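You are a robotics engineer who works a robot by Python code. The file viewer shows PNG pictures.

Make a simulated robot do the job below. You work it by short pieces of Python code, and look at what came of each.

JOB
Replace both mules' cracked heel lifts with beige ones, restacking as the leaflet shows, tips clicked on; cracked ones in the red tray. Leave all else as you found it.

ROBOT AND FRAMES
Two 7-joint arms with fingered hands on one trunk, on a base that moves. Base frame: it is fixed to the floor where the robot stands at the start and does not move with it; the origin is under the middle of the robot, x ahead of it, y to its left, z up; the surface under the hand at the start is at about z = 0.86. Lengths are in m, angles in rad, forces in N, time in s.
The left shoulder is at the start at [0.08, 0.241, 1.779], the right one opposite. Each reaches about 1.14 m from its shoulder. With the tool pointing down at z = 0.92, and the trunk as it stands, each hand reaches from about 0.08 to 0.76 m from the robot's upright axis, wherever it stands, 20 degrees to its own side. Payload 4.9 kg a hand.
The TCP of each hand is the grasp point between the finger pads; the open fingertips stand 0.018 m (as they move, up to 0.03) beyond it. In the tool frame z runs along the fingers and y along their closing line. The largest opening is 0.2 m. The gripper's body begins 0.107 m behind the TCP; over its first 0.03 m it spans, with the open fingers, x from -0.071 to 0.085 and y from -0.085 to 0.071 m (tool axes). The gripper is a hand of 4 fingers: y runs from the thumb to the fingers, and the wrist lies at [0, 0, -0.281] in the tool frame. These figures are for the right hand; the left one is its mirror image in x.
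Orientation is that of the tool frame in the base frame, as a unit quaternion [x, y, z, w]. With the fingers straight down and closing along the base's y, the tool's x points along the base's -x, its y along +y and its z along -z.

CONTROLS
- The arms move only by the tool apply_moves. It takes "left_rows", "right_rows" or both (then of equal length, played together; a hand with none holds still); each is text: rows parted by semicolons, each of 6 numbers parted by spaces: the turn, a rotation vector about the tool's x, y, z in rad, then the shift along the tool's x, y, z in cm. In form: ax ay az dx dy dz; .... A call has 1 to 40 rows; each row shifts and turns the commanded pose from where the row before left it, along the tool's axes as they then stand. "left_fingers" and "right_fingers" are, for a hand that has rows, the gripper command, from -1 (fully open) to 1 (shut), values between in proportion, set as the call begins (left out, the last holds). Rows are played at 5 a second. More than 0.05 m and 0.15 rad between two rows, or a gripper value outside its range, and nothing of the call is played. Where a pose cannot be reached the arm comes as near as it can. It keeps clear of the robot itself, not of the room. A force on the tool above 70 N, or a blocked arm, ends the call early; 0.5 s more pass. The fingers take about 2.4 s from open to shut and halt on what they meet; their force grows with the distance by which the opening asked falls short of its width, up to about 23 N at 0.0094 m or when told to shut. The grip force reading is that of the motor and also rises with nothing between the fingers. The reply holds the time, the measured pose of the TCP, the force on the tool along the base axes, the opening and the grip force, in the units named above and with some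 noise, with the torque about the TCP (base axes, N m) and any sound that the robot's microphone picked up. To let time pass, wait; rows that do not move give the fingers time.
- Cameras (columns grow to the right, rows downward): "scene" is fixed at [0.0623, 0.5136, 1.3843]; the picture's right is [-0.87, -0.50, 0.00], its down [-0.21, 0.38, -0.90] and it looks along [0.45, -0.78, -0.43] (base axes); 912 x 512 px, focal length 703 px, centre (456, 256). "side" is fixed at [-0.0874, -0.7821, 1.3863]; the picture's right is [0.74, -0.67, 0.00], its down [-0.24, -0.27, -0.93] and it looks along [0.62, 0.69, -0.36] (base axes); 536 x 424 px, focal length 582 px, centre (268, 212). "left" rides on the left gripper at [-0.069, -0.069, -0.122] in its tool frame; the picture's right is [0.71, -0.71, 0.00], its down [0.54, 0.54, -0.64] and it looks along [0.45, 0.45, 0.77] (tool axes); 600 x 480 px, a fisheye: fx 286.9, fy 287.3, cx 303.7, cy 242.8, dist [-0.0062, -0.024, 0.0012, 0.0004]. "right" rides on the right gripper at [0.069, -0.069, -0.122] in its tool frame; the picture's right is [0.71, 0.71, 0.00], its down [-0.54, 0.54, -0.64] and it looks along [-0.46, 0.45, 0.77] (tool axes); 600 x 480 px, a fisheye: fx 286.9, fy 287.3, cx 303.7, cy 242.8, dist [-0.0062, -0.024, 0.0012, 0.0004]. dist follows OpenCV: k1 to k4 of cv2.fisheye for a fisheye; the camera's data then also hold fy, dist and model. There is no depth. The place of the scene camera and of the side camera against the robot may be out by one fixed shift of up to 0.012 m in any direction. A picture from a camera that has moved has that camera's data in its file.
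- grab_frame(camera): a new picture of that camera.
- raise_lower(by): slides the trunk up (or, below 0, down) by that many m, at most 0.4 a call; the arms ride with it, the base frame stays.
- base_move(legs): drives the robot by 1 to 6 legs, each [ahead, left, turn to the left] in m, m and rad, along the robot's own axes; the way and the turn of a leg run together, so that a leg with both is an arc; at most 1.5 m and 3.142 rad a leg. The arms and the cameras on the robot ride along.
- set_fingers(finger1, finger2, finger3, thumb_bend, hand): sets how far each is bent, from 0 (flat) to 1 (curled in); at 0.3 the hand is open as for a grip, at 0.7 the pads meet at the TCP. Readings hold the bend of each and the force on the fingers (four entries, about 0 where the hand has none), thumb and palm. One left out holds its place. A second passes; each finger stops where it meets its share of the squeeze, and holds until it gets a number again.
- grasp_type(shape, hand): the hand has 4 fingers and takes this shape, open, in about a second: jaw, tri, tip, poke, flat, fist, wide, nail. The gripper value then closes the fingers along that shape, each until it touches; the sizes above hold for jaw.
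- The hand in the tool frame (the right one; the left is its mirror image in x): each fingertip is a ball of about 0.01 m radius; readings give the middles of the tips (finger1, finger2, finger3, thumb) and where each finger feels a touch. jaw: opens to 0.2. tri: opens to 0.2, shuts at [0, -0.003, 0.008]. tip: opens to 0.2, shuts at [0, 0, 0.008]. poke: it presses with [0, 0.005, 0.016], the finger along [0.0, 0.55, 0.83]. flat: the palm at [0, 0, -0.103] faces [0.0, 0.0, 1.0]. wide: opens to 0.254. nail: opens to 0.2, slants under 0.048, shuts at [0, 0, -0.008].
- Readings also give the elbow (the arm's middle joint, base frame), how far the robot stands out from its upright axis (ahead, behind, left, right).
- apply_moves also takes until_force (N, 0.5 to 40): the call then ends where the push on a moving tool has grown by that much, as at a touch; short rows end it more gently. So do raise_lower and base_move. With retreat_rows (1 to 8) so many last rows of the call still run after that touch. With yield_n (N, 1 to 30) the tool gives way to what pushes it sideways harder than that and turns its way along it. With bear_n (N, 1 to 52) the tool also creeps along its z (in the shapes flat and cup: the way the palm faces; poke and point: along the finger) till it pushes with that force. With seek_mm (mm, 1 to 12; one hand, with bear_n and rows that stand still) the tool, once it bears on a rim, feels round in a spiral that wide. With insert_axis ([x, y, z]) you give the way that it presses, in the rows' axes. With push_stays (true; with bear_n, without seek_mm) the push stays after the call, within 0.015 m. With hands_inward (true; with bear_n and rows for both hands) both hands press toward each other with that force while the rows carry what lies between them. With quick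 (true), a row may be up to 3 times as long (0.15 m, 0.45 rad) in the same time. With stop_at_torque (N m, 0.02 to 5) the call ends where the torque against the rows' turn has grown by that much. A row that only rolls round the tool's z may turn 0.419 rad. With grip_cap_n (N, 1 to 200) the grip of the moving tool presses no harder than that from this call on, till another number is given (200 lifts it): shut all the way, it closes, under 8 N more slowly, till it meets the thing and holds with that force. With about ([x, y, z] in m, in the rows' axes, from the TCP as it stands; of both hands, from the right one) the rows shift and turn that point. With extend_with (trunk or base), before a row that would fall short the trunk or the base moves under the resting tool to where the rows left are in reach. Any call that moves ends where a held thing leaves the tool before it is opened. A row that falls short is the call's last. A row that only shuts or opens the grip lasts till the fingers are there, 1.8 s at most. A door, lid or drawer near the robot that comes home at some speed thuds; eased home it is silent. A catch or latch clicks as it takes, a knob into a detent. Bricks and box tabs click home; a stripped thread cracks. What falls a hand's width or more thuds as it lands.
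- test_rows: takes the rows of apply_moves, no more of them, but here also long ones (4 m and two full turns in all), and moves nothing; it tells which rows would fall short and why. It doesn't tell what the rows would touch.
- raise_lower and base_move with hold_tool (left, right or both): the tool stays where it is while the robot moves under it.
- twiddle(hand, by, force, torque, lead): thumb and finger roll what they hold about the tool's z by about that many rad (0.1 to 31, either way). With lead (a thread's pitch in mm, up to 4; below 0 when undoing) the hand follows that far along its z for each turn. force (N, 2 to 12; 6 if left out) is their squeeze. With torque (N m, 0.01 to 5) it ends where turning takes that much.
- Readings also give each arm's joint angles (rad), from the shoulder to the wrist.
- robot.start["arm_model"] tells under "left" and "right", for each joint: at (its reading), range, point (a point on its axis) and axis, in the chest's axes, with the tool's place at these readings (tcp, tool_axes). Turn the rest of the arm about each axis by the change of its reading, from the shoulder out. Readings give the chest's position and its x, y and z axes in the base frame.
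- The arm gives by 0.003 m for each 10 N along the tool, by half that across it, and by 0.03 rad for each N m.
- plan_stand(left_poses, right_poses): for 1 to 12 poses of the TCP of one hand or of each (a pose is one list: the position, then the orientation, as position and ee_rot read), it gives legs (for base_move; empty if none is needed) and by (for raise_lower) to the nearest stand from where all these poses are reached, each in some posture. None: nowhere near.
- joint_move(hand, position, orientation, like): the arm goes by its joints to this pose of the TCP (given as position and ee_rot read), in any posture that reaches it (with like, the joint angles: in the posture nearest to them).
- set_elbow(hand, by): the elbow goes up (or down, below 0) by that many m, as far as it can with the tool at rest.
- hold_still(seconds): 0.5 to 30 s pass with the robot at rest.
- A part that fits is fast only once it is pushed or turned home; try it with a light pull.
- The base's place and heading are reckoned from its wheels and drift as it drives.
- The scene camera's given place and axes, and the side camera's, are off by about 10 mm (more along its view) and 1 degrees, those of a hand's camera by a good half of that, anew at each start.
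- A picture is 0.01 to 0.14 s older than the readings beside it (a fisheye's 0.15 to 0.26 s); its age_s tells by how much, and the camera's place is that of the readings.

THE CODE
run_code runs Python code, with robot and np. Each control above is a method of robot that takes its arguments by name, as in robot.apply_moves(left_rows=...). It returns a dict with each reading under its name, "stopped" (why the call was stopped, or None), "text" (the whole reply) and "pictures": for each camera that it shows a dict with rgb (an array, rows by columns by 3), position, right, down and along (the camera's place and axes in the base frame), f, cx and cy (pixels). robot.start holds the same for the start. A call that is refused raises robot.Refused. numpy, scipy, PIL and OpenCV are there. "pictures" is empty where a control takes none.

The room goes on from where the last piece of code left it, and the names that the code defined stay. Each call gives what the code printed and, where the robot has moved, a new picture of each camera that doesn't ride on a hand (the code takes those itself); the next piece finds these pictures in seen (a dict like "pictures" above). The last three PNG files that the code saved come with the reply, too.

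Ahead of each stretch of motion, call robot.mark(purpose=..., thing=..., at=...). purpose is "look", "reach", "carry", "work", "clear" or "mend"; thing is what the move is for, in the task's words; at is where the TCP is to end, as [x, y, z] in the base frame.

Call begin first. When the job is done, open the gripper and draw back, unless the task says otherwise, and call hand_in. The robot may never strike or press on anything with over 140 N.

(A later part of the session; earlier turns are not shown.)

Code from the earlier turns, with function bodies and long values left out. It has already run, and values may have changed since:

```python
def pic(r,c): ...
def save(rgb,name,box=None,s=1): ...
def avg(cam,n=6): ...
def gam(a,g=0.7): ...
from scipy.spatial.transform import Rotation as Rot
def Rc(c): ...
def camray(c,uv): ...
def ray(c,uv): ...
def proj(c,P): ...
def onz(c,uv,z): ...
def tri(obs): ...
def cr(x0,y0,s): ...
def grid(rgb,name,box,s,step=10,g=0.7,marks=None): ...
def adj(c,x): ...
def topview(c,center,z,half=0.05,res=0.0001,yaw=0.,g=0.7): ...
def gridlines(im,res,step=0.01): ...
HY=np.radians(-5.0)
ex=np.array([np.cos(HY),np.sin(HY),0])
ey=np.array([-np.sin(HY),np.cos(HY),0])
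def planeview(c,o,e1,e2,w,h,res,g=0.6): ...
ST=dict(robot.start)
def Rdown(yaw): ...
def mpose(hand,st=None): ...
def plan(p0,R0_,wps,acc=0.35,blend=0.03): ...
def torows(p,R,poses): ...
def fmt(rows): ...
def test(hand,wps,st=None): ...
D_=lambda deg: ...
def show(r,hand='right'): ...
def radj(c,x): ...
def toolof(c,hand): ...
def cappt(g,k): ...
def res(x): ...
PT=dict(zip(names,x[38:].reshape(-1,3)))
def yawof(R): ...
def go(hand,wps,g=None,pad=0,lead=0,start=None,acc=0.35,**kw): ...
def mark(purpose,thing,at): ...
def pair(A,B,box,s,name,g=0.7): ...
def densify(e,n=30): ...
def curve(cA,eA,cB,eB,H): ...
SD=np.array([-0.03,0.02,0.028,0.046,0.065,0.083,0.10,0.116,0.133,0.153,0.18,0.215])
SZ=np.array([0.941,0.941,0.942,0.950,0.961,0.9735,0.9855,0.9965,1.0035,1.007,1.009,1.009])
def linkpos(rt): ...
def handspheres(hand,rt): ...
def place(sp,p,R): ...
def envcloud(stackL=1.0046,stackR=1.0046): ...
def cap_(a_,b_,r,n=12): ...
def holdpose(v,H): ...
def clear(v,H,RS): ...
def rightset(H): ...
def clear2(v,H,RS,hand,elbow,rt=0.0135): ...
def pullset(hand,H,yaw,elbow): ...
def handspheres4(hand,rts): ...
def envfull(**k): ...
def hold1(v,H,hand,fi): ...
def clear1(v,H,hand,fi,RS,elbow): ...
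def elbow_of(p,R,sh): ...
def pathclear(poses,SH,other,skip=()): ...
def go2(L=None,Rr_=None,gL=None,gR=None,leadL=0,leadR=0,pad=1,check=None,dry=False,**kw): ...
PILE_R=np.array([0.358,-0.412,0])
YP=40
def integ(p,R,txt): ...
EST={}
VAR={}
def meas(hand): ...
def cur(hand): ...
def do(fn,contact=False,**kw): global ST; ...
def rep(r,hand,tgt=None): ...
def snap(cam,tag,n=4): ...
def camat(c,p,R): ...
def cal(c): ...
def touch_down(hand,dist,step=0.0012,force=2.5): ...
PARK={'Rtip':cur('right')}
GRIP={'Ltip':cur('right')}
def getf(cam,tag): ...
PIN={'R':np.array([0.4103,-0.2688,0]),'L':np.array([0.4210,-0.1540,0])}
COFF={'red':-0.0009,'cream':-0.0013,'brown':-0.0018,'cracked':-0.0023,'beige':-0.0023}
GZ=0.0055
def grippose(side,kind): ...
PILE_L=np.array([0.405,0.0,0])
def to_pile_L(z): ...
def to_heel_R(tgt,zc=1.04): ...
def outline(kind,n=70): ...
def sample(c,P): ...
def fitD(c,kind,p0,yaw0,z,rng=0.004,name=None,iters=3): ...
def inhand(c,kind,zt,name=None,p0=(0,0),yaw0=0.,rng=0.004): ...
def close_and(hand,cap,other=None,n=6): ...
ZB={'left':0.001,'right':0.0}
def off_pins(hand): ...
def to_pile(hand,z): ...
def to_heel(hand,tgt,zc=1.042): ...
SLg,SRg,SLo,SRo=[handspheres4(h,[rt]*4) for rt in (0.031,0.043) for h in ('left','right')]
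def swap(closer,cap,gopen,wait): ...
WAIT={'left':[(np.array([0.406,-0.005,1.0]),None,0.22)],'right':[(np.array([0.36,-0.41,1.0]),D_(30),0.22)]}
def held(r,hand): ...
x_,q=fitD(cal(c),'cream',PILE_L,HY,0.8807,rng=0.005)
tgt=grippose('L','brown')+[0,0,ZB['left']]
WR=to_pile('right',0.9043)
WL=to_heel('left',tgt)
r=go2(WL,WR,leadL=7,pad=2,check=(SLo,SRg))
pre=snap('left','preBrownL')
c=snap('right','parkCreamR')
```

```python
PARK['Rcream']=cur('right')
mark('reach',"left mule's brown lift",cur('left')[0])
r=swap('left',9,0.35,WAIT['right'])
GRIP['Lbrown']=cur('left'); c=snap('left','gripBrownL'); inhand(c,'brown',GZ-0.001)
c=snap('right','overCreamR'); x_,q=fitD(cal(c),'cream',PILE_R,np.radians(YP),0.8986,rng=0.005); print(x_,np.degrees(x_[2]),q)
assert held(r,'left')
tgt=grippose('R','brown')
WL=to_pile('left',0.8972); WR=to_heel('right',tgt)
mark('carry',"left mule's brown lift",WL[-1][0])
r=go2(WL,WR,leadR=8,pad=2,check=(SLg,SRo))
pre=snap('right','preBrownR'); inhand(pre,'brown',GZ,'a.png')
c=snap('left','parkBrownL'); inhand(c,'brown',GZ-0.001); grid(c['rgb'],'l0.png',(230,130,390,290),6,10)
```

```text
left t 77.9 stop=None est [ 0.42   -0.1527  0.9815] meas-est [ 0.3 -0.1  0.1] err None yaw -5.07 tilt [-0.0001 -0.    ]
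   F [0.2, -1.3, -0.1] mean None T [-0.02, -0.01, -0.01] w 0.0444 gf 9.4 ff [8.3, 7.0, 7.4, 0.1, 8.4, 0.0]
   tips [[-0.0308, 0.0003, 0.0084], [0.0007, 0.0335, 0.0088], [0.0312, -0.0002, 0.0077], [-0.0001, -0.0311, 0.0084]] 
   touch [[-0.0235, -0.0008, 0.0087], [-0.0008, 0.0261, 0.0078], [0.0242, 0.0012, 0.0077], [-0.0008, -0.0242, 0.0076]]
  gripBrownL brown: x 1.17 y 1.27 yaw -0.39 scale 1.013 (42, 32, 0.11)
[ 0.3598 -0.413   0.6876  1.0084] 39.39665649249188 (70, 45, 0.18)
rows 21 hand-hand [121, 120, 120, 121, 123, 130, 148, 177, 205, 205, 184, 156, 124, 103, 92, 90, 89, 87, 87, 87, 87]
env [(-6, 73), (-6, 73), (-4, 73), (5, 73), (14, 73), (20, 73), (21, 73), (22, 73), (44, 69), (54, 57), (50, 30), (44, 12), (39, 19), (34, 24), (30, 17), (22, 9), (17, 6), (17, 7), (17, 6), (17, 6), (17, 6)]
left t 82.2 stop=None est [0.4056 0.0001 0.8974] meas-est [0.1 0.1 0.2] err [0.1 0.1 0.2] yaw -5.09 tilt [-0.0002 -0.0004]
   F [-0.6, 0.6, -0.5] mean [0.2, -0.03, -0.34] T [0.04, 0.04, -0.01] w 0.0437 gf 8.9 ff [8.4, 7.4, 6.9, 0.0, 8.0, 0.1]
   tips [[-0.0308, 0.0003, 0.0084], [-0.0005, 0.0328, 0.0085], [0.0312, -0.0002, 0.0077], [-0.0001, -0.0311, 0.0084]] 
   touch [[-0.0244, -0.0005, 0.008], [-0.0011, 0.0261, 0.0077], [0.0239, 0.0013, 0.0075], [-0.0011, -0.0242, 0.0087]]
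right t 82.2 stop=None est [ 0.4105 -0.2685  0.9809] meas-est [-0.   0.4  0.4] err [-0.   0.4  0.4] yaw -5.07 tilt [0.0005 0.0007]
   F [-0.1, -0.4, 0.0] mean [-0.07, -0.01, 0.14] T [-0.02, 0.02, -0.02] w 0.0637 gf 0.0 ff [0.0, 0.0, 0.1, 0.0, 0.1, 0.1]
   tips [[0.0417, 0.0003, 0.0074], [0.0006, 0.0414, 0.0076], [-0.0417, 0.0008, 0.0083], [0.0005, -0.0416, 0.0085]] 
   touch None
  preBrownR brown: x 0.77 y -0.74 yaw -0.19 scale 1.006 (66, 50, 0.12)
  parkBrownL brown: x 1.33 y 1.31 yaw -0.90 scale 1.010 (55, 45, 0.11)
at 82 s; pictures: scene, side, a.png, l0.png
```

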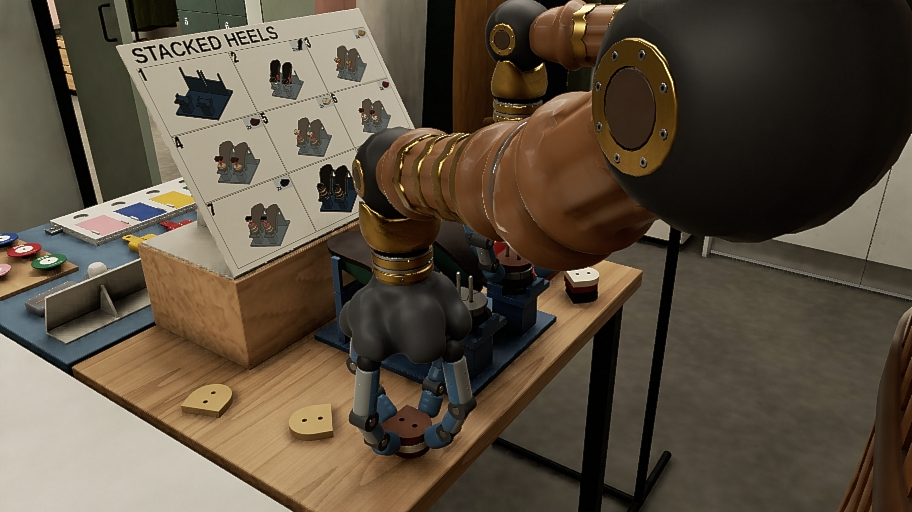

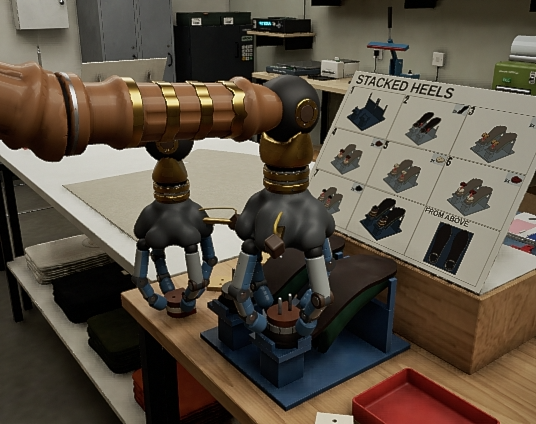

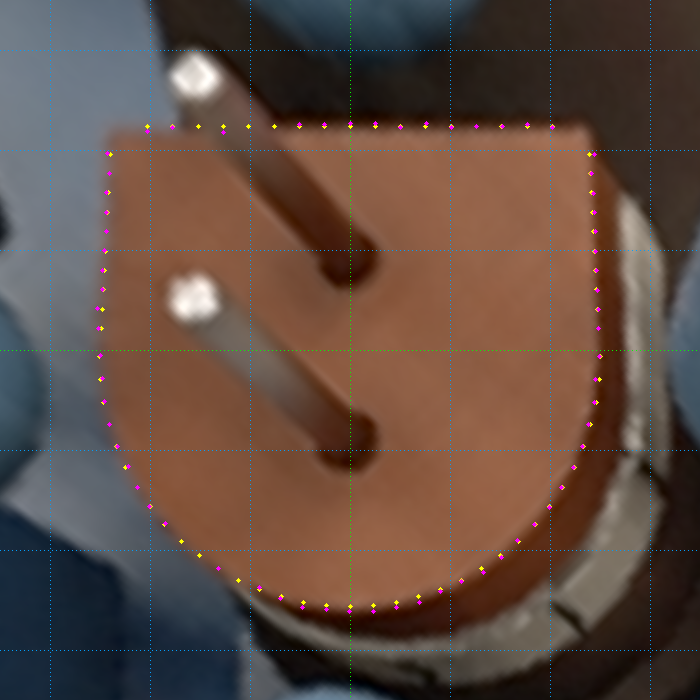

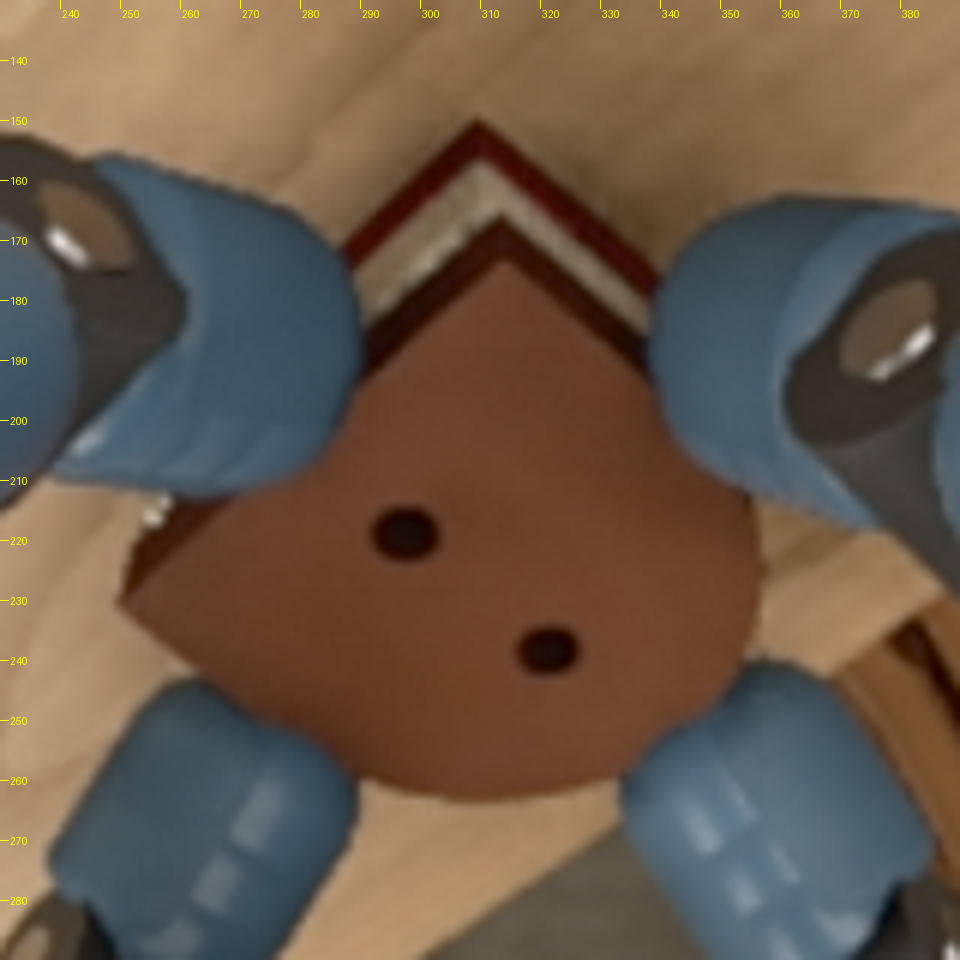

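```python
PARK['Lbrown']=cur('left'); print(ST['left_joint angles'],ST['right_joint angles'])
B2=(PT['B2hr']+PT['B2hf'])/2; B1=(PT['B1hr']+PT['B1hf'])/2
x_,q=fitD(cal(getf('left','overCreamL')),'beige',B2,np.radians(-138.5),0.8707); print(B2,x_,np.degrees(x_[2]),q)
x_,q=fitD(cal(getf('left','overRedL')),'beige',B2,np.radians(-138.5),0.8707); print(B2,x_,np.degrees(x_[2]),q)
y2=np.radians(-138.5); g2=np.array([B2[0],B2[1],0])+COFF['beige']*np.array([np.cos(y2),np.sin(y2),0])
mark('reach',"right mule's brown lift",cur('right')[0])
wait=[(np.array([0.46,0.012,0.975]),D_(-60),0.2,0.03),(g2+[0,0,0.935],Rdown(y2),0.2)]
p,R=cur('left'); ps=plan(p,R,[(p+[0,0,0.035],None,0.12)]+wait); print(len(ps),pathclear(ps,SLo,place(SRo,*cur('right'))))
print(robot.test_rows(left_rows=fmt(torows(p,R,ps)))['text'])
```

```text
[-0.538, -0.058, -0.093, 1.356, -0.005, -1.297, 2.112] [0.206, -0.271, -0.091, 1.763, -0.023, -1.489, -1.597]
[0.5224 0.0273 0.8707] [ 0.5233  0.029  -2.4153  1.0114] -138.38474143119342 (72, 55, 0.12)
[0.5224 0.0273 0.8707] [ 0.5234  0.0281 -2.4239  1.0062] -138.88136579738588 (72, 57, 0.15)
20 [(24, 87), (33, 89), (39, 87), (46, 82), (52, 79), (61, 77), (69, 77), (74, 79), (72, 83), (70, 87), (69, 93), (68, 100), (68, 110), (69, 120), (71, 126), (68, 130), (64, 136), (60, 143), (56, 151), (55, 154)]
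every row is in reach
left fingertips at the last pose, as now bent (base frame): [[0.501, 0.009, 0.927], [0.545, 0.004, 0.927], [0.547, 0.05, 0.927], [0.504, 0.052, 0.927]]
at 82 s; pictures: scene, side
```

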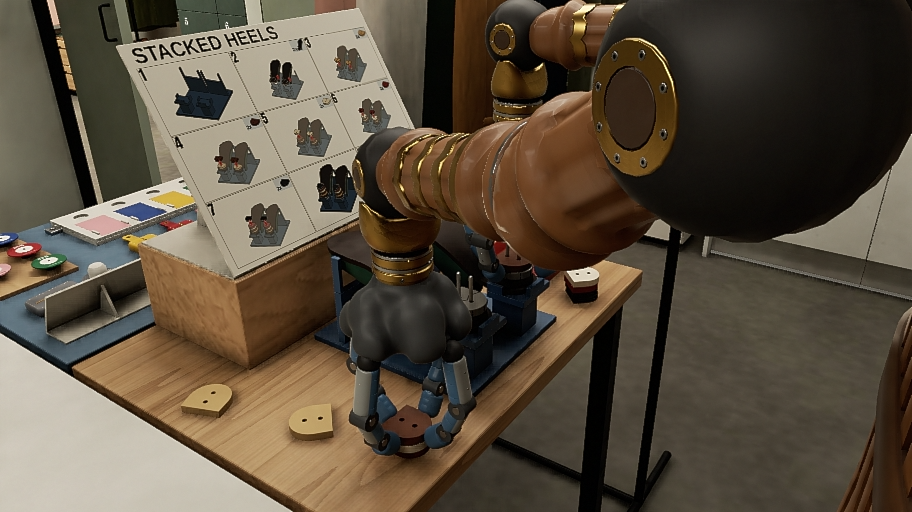

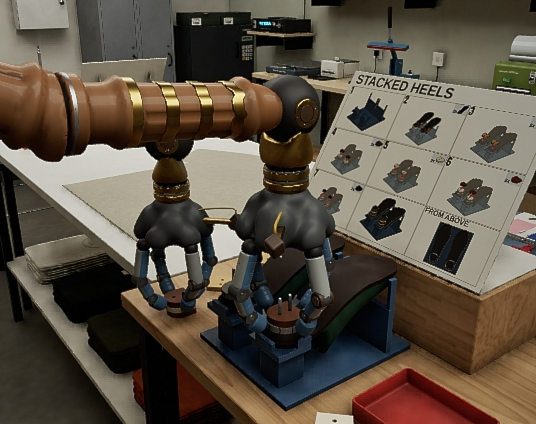

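```python
r=swap('right',9,0.33,[(np.array([0.418,0.003,0.96]),D_(-20),0.15)])
GRIP['Rbrown']=cur('right'); c=snap('right','gripBrownR'); inhand(c,'brown',GZ)
c=snap('left','overBrownL'); x_,q=fitD(cal(c),'brown',PILE_L,HY,0.8907,rng=0.005); print(x_,np.degrees(x_[2]),q)
assert held(r,'right')
g2=np.array([0.5232,0.0283,0])+COFF['beige']*np.array([np.cos(y2),np.sin(y2),0])
WL=[(np.array([0.49,0.02,0.965]),D_(-95),0.2,0.03),(g2+[0,0,0.925],Rdown(y2),0.2)]; WR=to_pile('right',0.9140)
mark('carry',"right mule's brown lift",WR[-1][0])
r=go2(WL,WR,pad=2,check=(SLo,SRg))
c=snap('right','parkBrownR'); inhand(c,'brown',GZ); grid(c['rgb'],'r0.png',(230,130,390,290),6,10)
c=snap('left','hoverB2'); xB2,q=fitD(cal(c),'beige',B2,y2,0.8707+ZB['left'],name='a.png'); print(xB2,np.degrees(xB2[2]),q)
```

```text
right t 85.2 stop=None est [ 0.4105 -0.2685  0.9809] meas-est [-0.8  0.3  0.1] err None yaw -5.07 tilt [0.0005 0.0007]
   F [-0.2, -0.7, -0.1] mean None T [0.05, 0.02, -0.02] w 0.0448 gf 9.1 ff [8.1, 8.3, 8.2, 0.1, 8.8, 0.0]
   tips [[0.0317, 0.0002, 0.0078], [0.0001, 0.032, 0.0079], [-0.03, -0.0002, 0.0082], [-0.0003, -0.0325, 0.0083]] 
   touch [[0.0253, -0.0001, 0.0082], [-0.0008, 0.0246, 0.0082], [-0.0226, 0.0, 0.0077], [-0.0007, -0.025, 0.0086]]
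  gripBrownR brown: x 1.45 y 0.54 yaw 0.03 scale 1.017 (51, 36, 0.17)
[ 0.4067  0.0009 -0.1053  1.0043] -6.033168476015729 (69, 58, 0.13)
rows 20 hand-hand [86, 79, 73, 70, 70, 77, 104, 144, 188, 230, 267, 292, 297, 304, 311, 319, 322, 322, 322, 322]
env [(55, -5), (59, -5), (65, -3), (72, 4), (73, 14), (70, 20), (68, 21), (68, 22), (68, 41), (70, 62), (71, 67), (72, 63), (67, 58), (60, 50), (53, 44), (47, 39), (45, 33), (45, 29), (45, 29), (45, 29)]
left t 89.5 stop=None est [0.5249 0.03   0.9253] meas-est [0.  0.3 0.5] err [0.  0.2 0.3] yaw -138.45 tilt [0.0006 0.0007]
   F [1.7, 0.1, -0.6] mean [-0.04, 0.09, -0.1] T [0.0, 0.0, 0.03] w 0.0659 gf 0.1 ff [0.1, 0.0, 0.0, 0.1, 0.0, 0.1]
   tips [[-0.0439, 0.0002, 0.0091], [-0.0017, 0.0436, 0.0079], [0.0434, 0.0008, 0.0076], [-0.0012, -0.0428, 0.0081]] 
   touch None
right t 89.5 stop=None est [ 0.3583 -0.4133  0.9143] meas-est [-0.4 -0.4  0.3] err [-0.4 -0.4  0.3] yaw 39.92 tilt [ 0.0007 -0.0006]
   F [-0.1, -0.5, -0.7] mean [0.22, -0.14, -0.38] T [-0.02, 0.01, 0.02] w 0.0449 gf 9.0 ff [8.4, 8.9, 8.1, 0.1, 8.6, 0.1]
   tips [[0.0311, 0.0016, 0.0085], [0.0001, 0.032, 0.0079], [-0.0307, 0.0011, 0.0082], [0.0004, -0.0314, 0.0079]] 
   touch [[0.0244, 0.0012, 0.0082], [-0.0006, 0.0257, 0.008], [-0.0246, 0.0004, 0.0074], [-0.0004, -0.0237, 0.0078]]
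  parkBrownR brown: x 1.88 y 1.21 yaw -0.38 scale 1.010 (62, 40, 0.21)
[ 0.5219  0.0266 -2.4348  0.9986] -139.50437707489468 (64, 55, 0.11)
at 90 s; pictures: scene, side, r0.png, a.png
```

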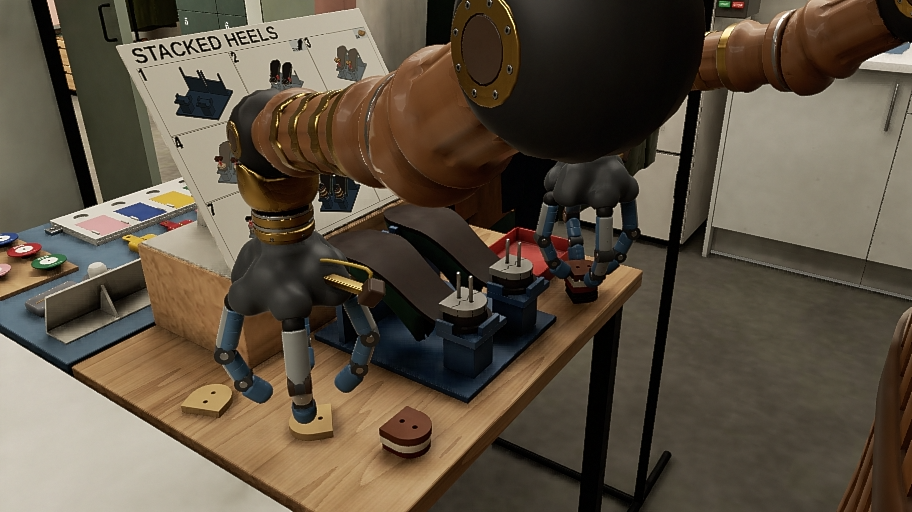

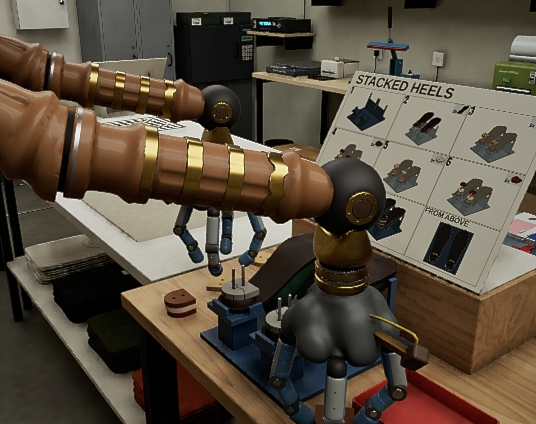

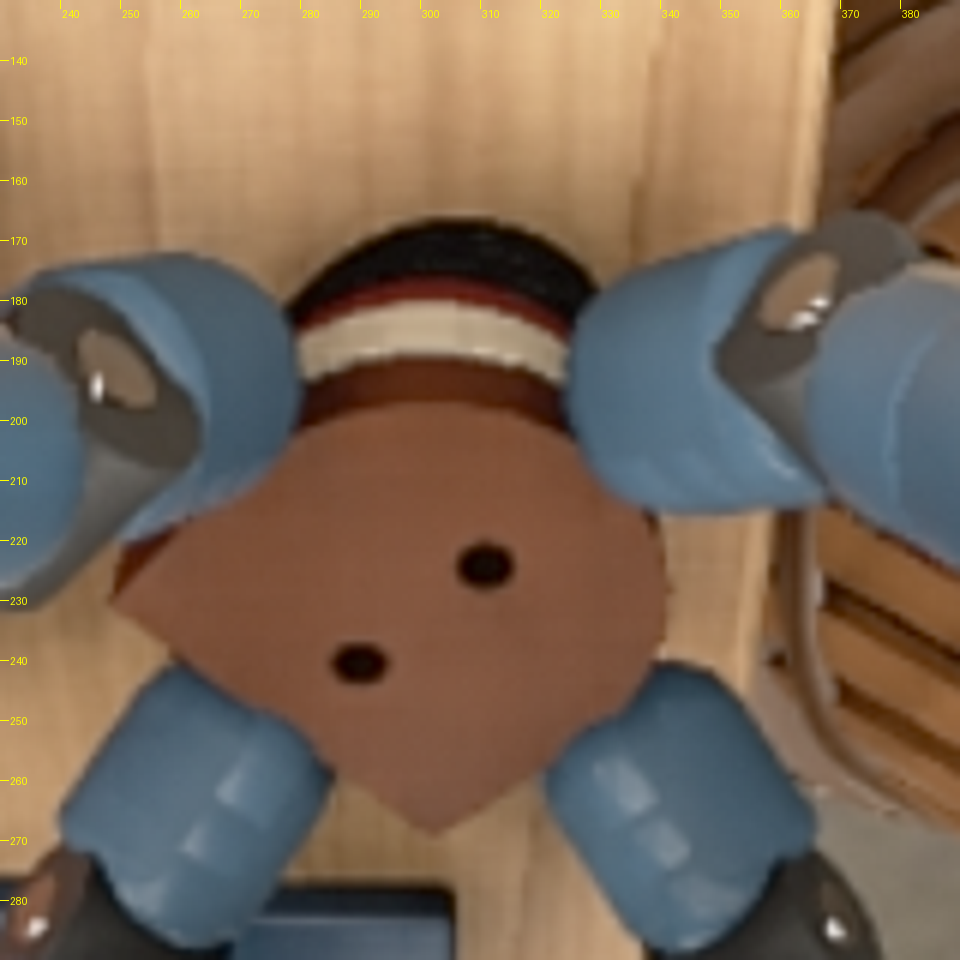

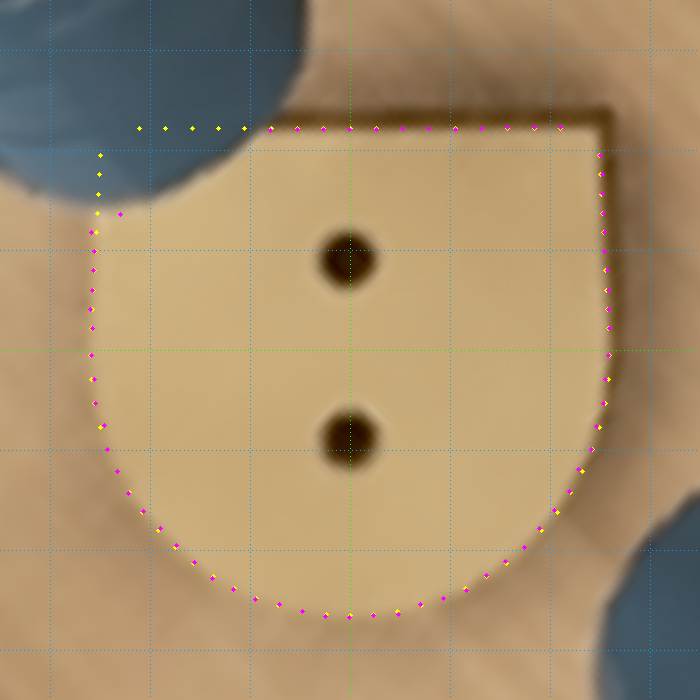

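```python
S9=snap('scene','bare',10); D9=snap('side','bare',10); grid(S9['rgb'],'s0.png',(425,230,555,335),9,10)
PARK['Rbrown']=cur('right'); pr,_=cur('right')
yb=xB2[2]+np.radians(0.3); g2=np.array([xB2[0],xB2[1],0])+COFF['beige']*np.array([np.cos(yb),np.sin(yb),0])
tgt=grippose('R','cracked')+[-0.0005,-0.0005,0]
WR=[(pr+[0,0,0.035],None,0.12),(np.array([0.365,-0.40,1.03]),D_(28),0.22)]+to_heel('right',tgt)
WL=[(g2+[0,0,0.895],Rdown(yb),0.08,0.005),(g2+[0,0,0.8802],None,0.03)]
mark('reach',"right mule's cracked lift",tgt)
r=go2(WL,WR,gR=0.33,leadR=2,pad=2,check=(SLo,SRo))
pre=snap('right','preCrackR'); inhand(pre,'cracked',GZ,'a.png')
c=snap('left','preB2'); inhand(c,'beige',0.0085,'b.png')
```

```text
rows 19 hand-hand [318, 317, 318, 320, 325, 327, 318, 287, 252, 220, 191, 175, 169, 166, 164, 163, 163, 163, 163]
env [(39, 25), (25, 25), (15, 28), (9, 43), (4, 57), (0, 66), (0, 66), (0, 45), (0, 25), (0, 23), (0, 25), (0, 19), (0, 10), (0, 6), (0, 6), (0, 6), (0, 1), (0, 1), (0, 1)]
left t 94.5 stop=None est [0.5239 0.0277 0.8803] meas-est [ 0.7 -0.9  0.3] err [ 0.3 -0.4  0.1] yaw -139.08 tilt [0.0002 0.0016]
   F [0.3, 0.7, 0.0] mean [0.08, 0.04, 0.05] T [0.0, 0.01, -0.04] w 0.066 gf 0.0 ff [0.1, 0.0, 0.0, 0.0, 0.0, 0.1]
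   tips [[-0.0439, 0.0002, 0.0091], [-0.0017, 0.0436, 0.0079], [0.0434, 0.0008, 0.0076], [-0.0012, -0.0428, 0.0081]] 
   touch None
right t 94.5 stop=None est [ 0.4107 -0.2688  0.9763] meas-est [1.1 0.4 0. ] err [1.2 0.4 5.8] yaw -5.03 tilt [ 0.0203 -0.0058]
   F [-2.1, 0.3, 14.5] mean [0.33, 0.2, 12.12] T [-0.05, -0.52, -0.02] w 0.0676 gf 0.0 ff [0.1, 0.1, 14.9, 0.1, 0.0, 0.0]
   tips [[0.0435, 0.0003, 0.0078], [0.0004, 0.0431, 0.0075], [-0.0401, -0.0003, 0.0067], [0.0003, -0.0431, 0.0076]] 
   touch [None, None, [-0.0387, 0.0002, 0.0186], None]
  preCrackR cracked: x -3.71 y -1.85 yaw -1.14 scale 0.977 (63, 49, 0.17)
  preB2 beige: x 1.73 y -0.21 yaw -0.05 scale 1.007 (72, 60, 0.12)
at 95 s; pictures: scene, side, s0.png, a.png, b.png
```

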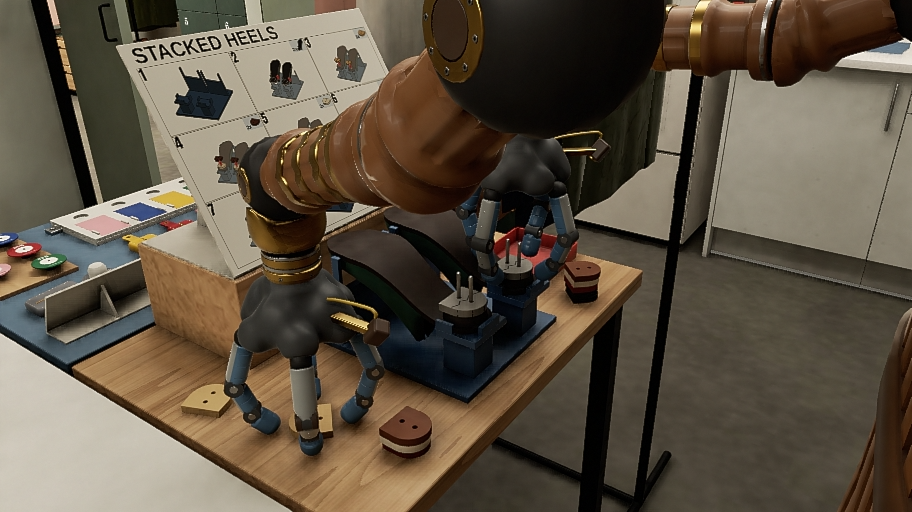

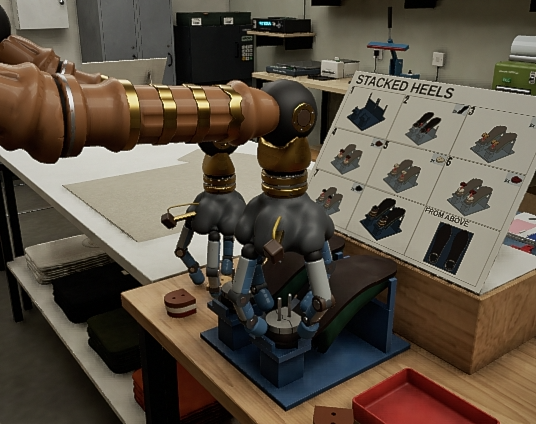

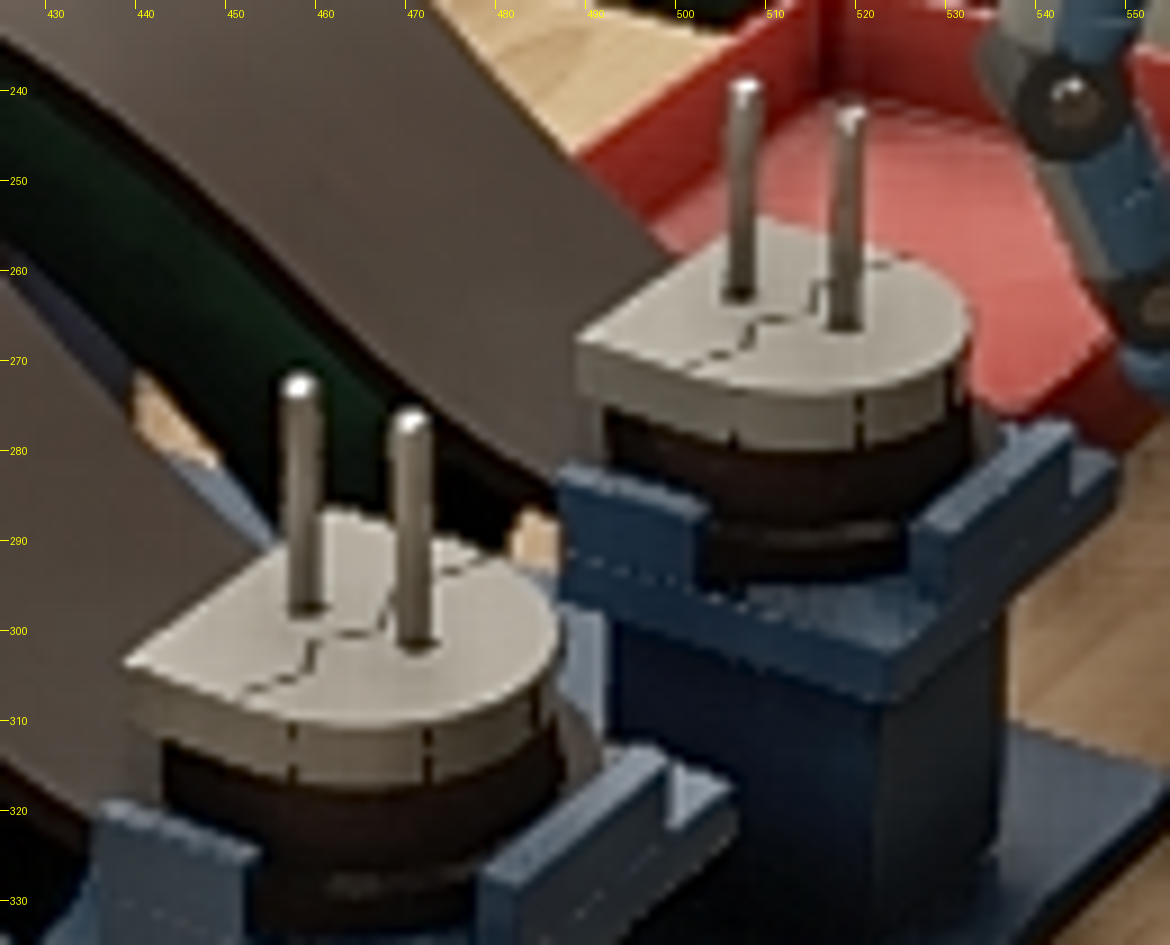

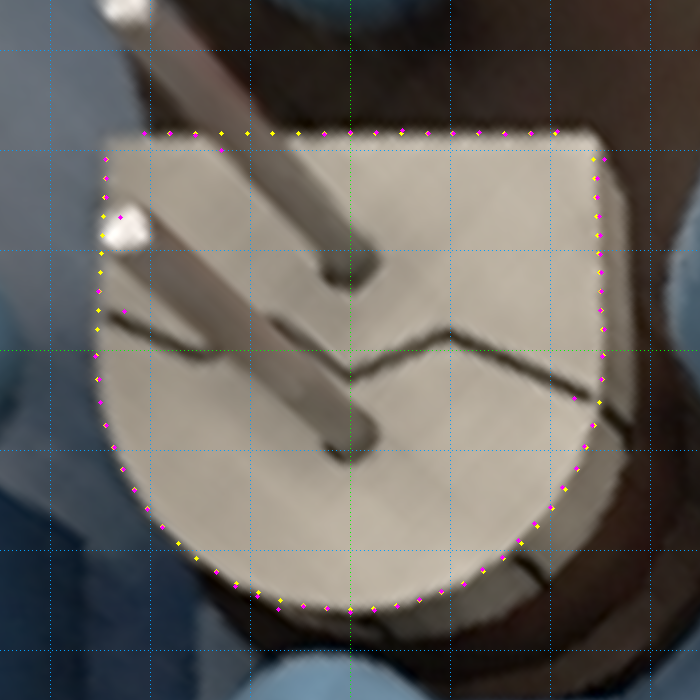

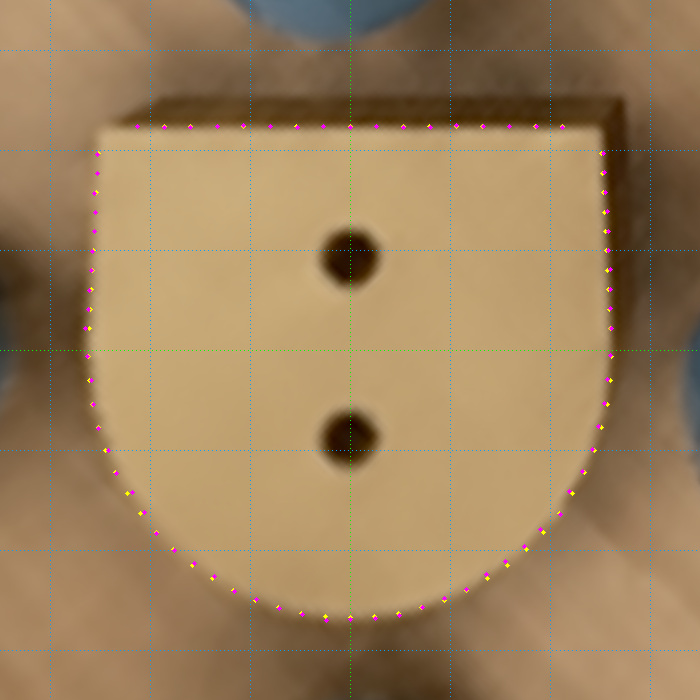

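```python
Sx=snap('scene','crackR_touch',8); Dx=snap('side','crackR_touch',8)
p,R=meas('right'); tips=p+np.array(ST['right_fingertips'])@R.T; tp=p+R@np.array(ST['right_touch'][2]); print(tips,tp,(tp-PIN['R'])@ex)
prof=np.array([PIN['R']+d_*ex+y*ey+[0,0,np.interp(d_,SD,SZ)] for d_ in (0.025,0.04,0.055,0.07,0.085) for y in (-0.031,0,0.031)])
grid(Sx['rgb'],'s0.png',(455,215,565,310),11,10,g=0.5,marks=proj(cal(Sx),np.vstack([tips,tp])))
grid(Dx['rgb'],'d0.png',(245,270,355,365),11,10,g=0.5,marks=proj(cal(Dx),np.vstack([tips,tp,prof])))
grid(pre['rgb'],'r0.png',(170,130,400,330),5.5,10,g=0.5)
```

```text
[[ 0.3687 -0.2644  0.9676]
 [ 0.4154 -0.2255  0.9686]
 [ 0.4519 -0.2723  0.9704]
 [ 0.408  -0.3114  0.9689]] [ 0.4508 -0.2717  0.9585] 0.03862695178305652
at 95 s; pictures: s0.png, d0.png, r0.png
```

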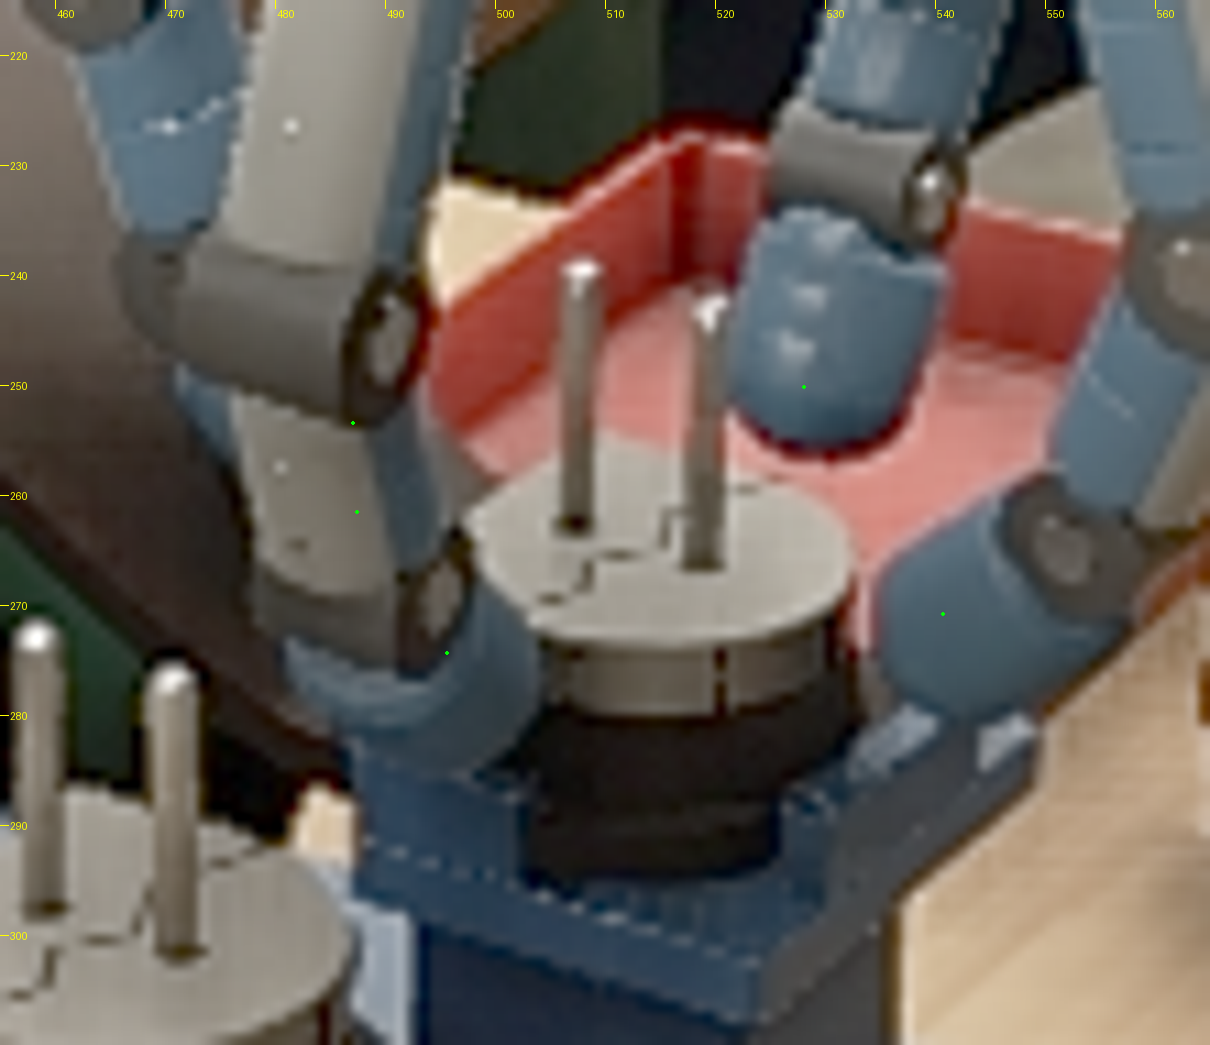

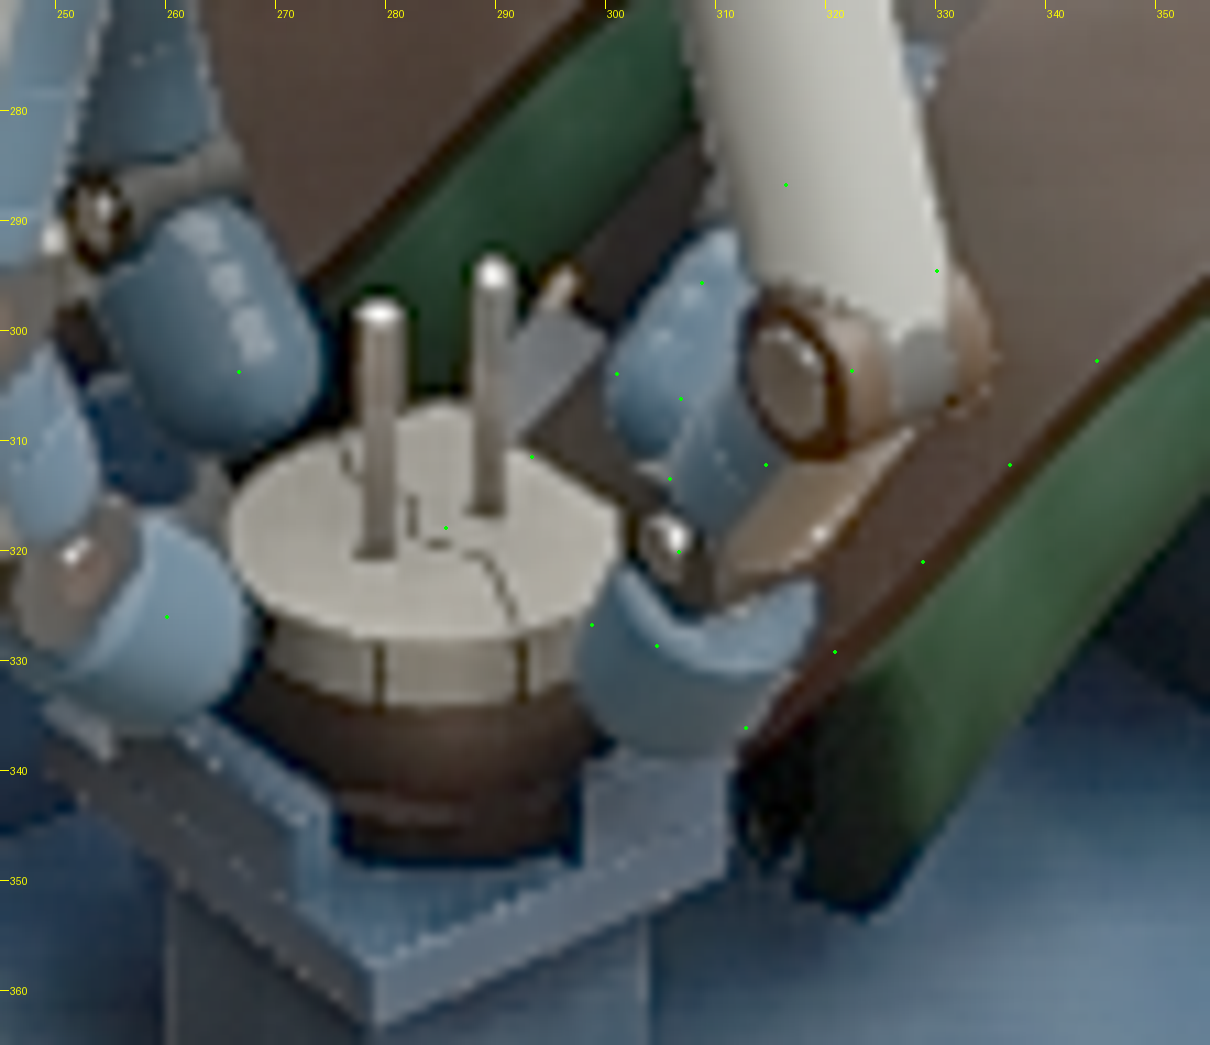

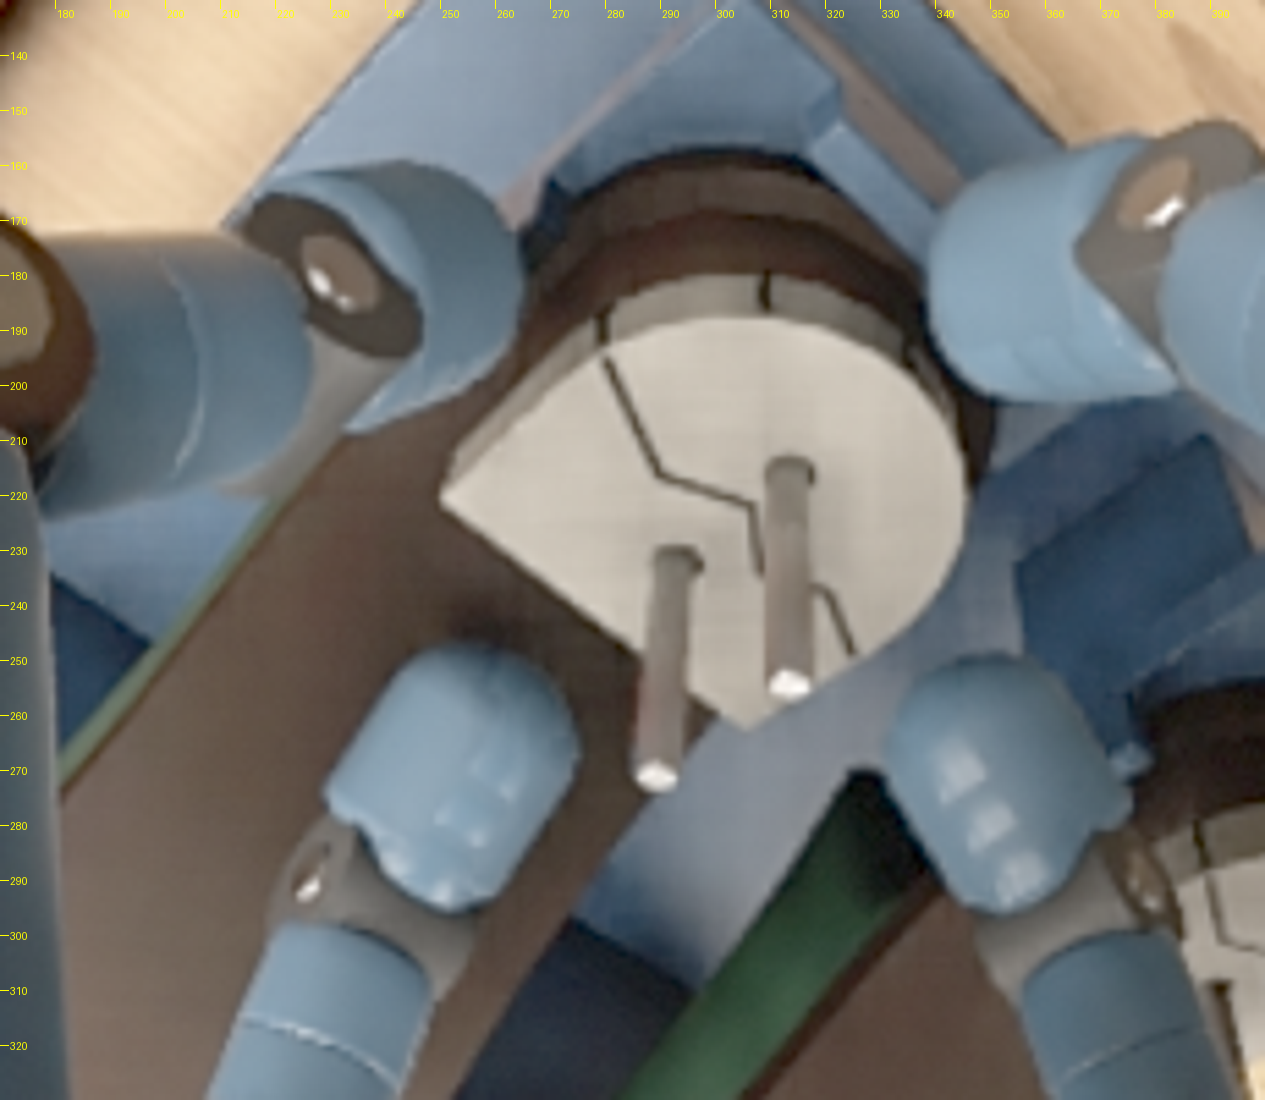

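```python
for nm,uS,uD in (('back wall top',(526.3,288),None),):
    pass
print('cup', [tri([(cal(S9),u1_),(cal(D9),u2_)]) for u1_,u2_ in (((499.3,313),(212.3,299.5)),)])
print([onz(cal(S9),uv,0.944) for uv in ((478,327.3),(495.5,312.8),(436,319),(453.8,324.5))], PIN['L'])
EST['right']=(tgt.copy(),Rdown(HY)); VAR['right']=np.full(3,0.5**2)
RT=Rot.from_rotvec(np.radians(-10)*ey).as_matrix()@Rdown(HY); print(RT)
def crackpose(pin): return np.array([pin[0],pin[1],0.9645])-0.0018*ex-0.008*RT[:,2]
PIN['R']=np.array([0.4114,-0.2692,0]); tg=crackpose(PIN['R']); print(tg,[(tg+RT@np.array(q)).round(4) for q in ((.04,0,.008),(-.04,0,.008))])
mark('mend',"right mule's cracked lift",tg)
r=go('right',[(tg+[0,0,0.002],Rot.from_rotvec(np.radians(-5)*ey).as_matrix()@Rdown(HY),0.04,0.004),(tg,RT,0.03)],g=0.385,pad=3)
pre=snap('right','preCrackR2'); x_,q=fitD(cal(pre),'cracked',PIN['R'],HY,0.965,name='a.png'); print(x_,np.degrees(x_[2]),q)
```

```text
cup [(array([ 0.3725, -0.1502,  0.9611]), [np.float64(0.7), np.float64(0.7)])]
[array([ 0.3934, -0.1347,  0.944 ]), array([ 0.3902, -0.1752,  0.944 ]), array([ 0.4475, -0.127 ,  0.944 ]), array([ 0.4221, -0.1263,  0.944 ])] [ 0.4216 -0.1527  0.    ]
[[-0.9811  0.0872  0.173 ]
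 [ 0.0858  0.9962 -0.0151]
 [-0.1736 -0.     -0.9848]]
[ 0.4082 -0.2689  0.9724] [array([ 0.3704, -0.2656,  0.9576]), array([ 0.4488, -0.2725,  0.9714])]
right t 96.3 stop=None est [ 0.4082 -0.2689  0.9724] meas-est [0.  1.2 0.4] err [ 0.  0. -0.] yaw -5.00 tilt [ 0.173  -0.0151]
   F [-0.3, -0.2, 0.8] mean [-0.02, -0.05, 0.3] T [-0.03, 0.01, -0.01] w 0.0614 gf 0.2 ff [0.3, 0.1, 0.0, 0.0, 0.0, 0.0]
   tips [[0.0412, -0.001, 0.0073], [-0.0002, 0.0405, 0.008], [-0.041, -0.0005, 0.0079], [-0.0002, -0.0403, 0.0075]] 
   touch [[0.0386, 0.0009, 0.0181], None, None, None]
[ 0.4102 -0.27   -0.105   1.0154] -6.014296877552395 (58, 42, 0.11)
at 96 s; pictures: scene, side, a.png
```

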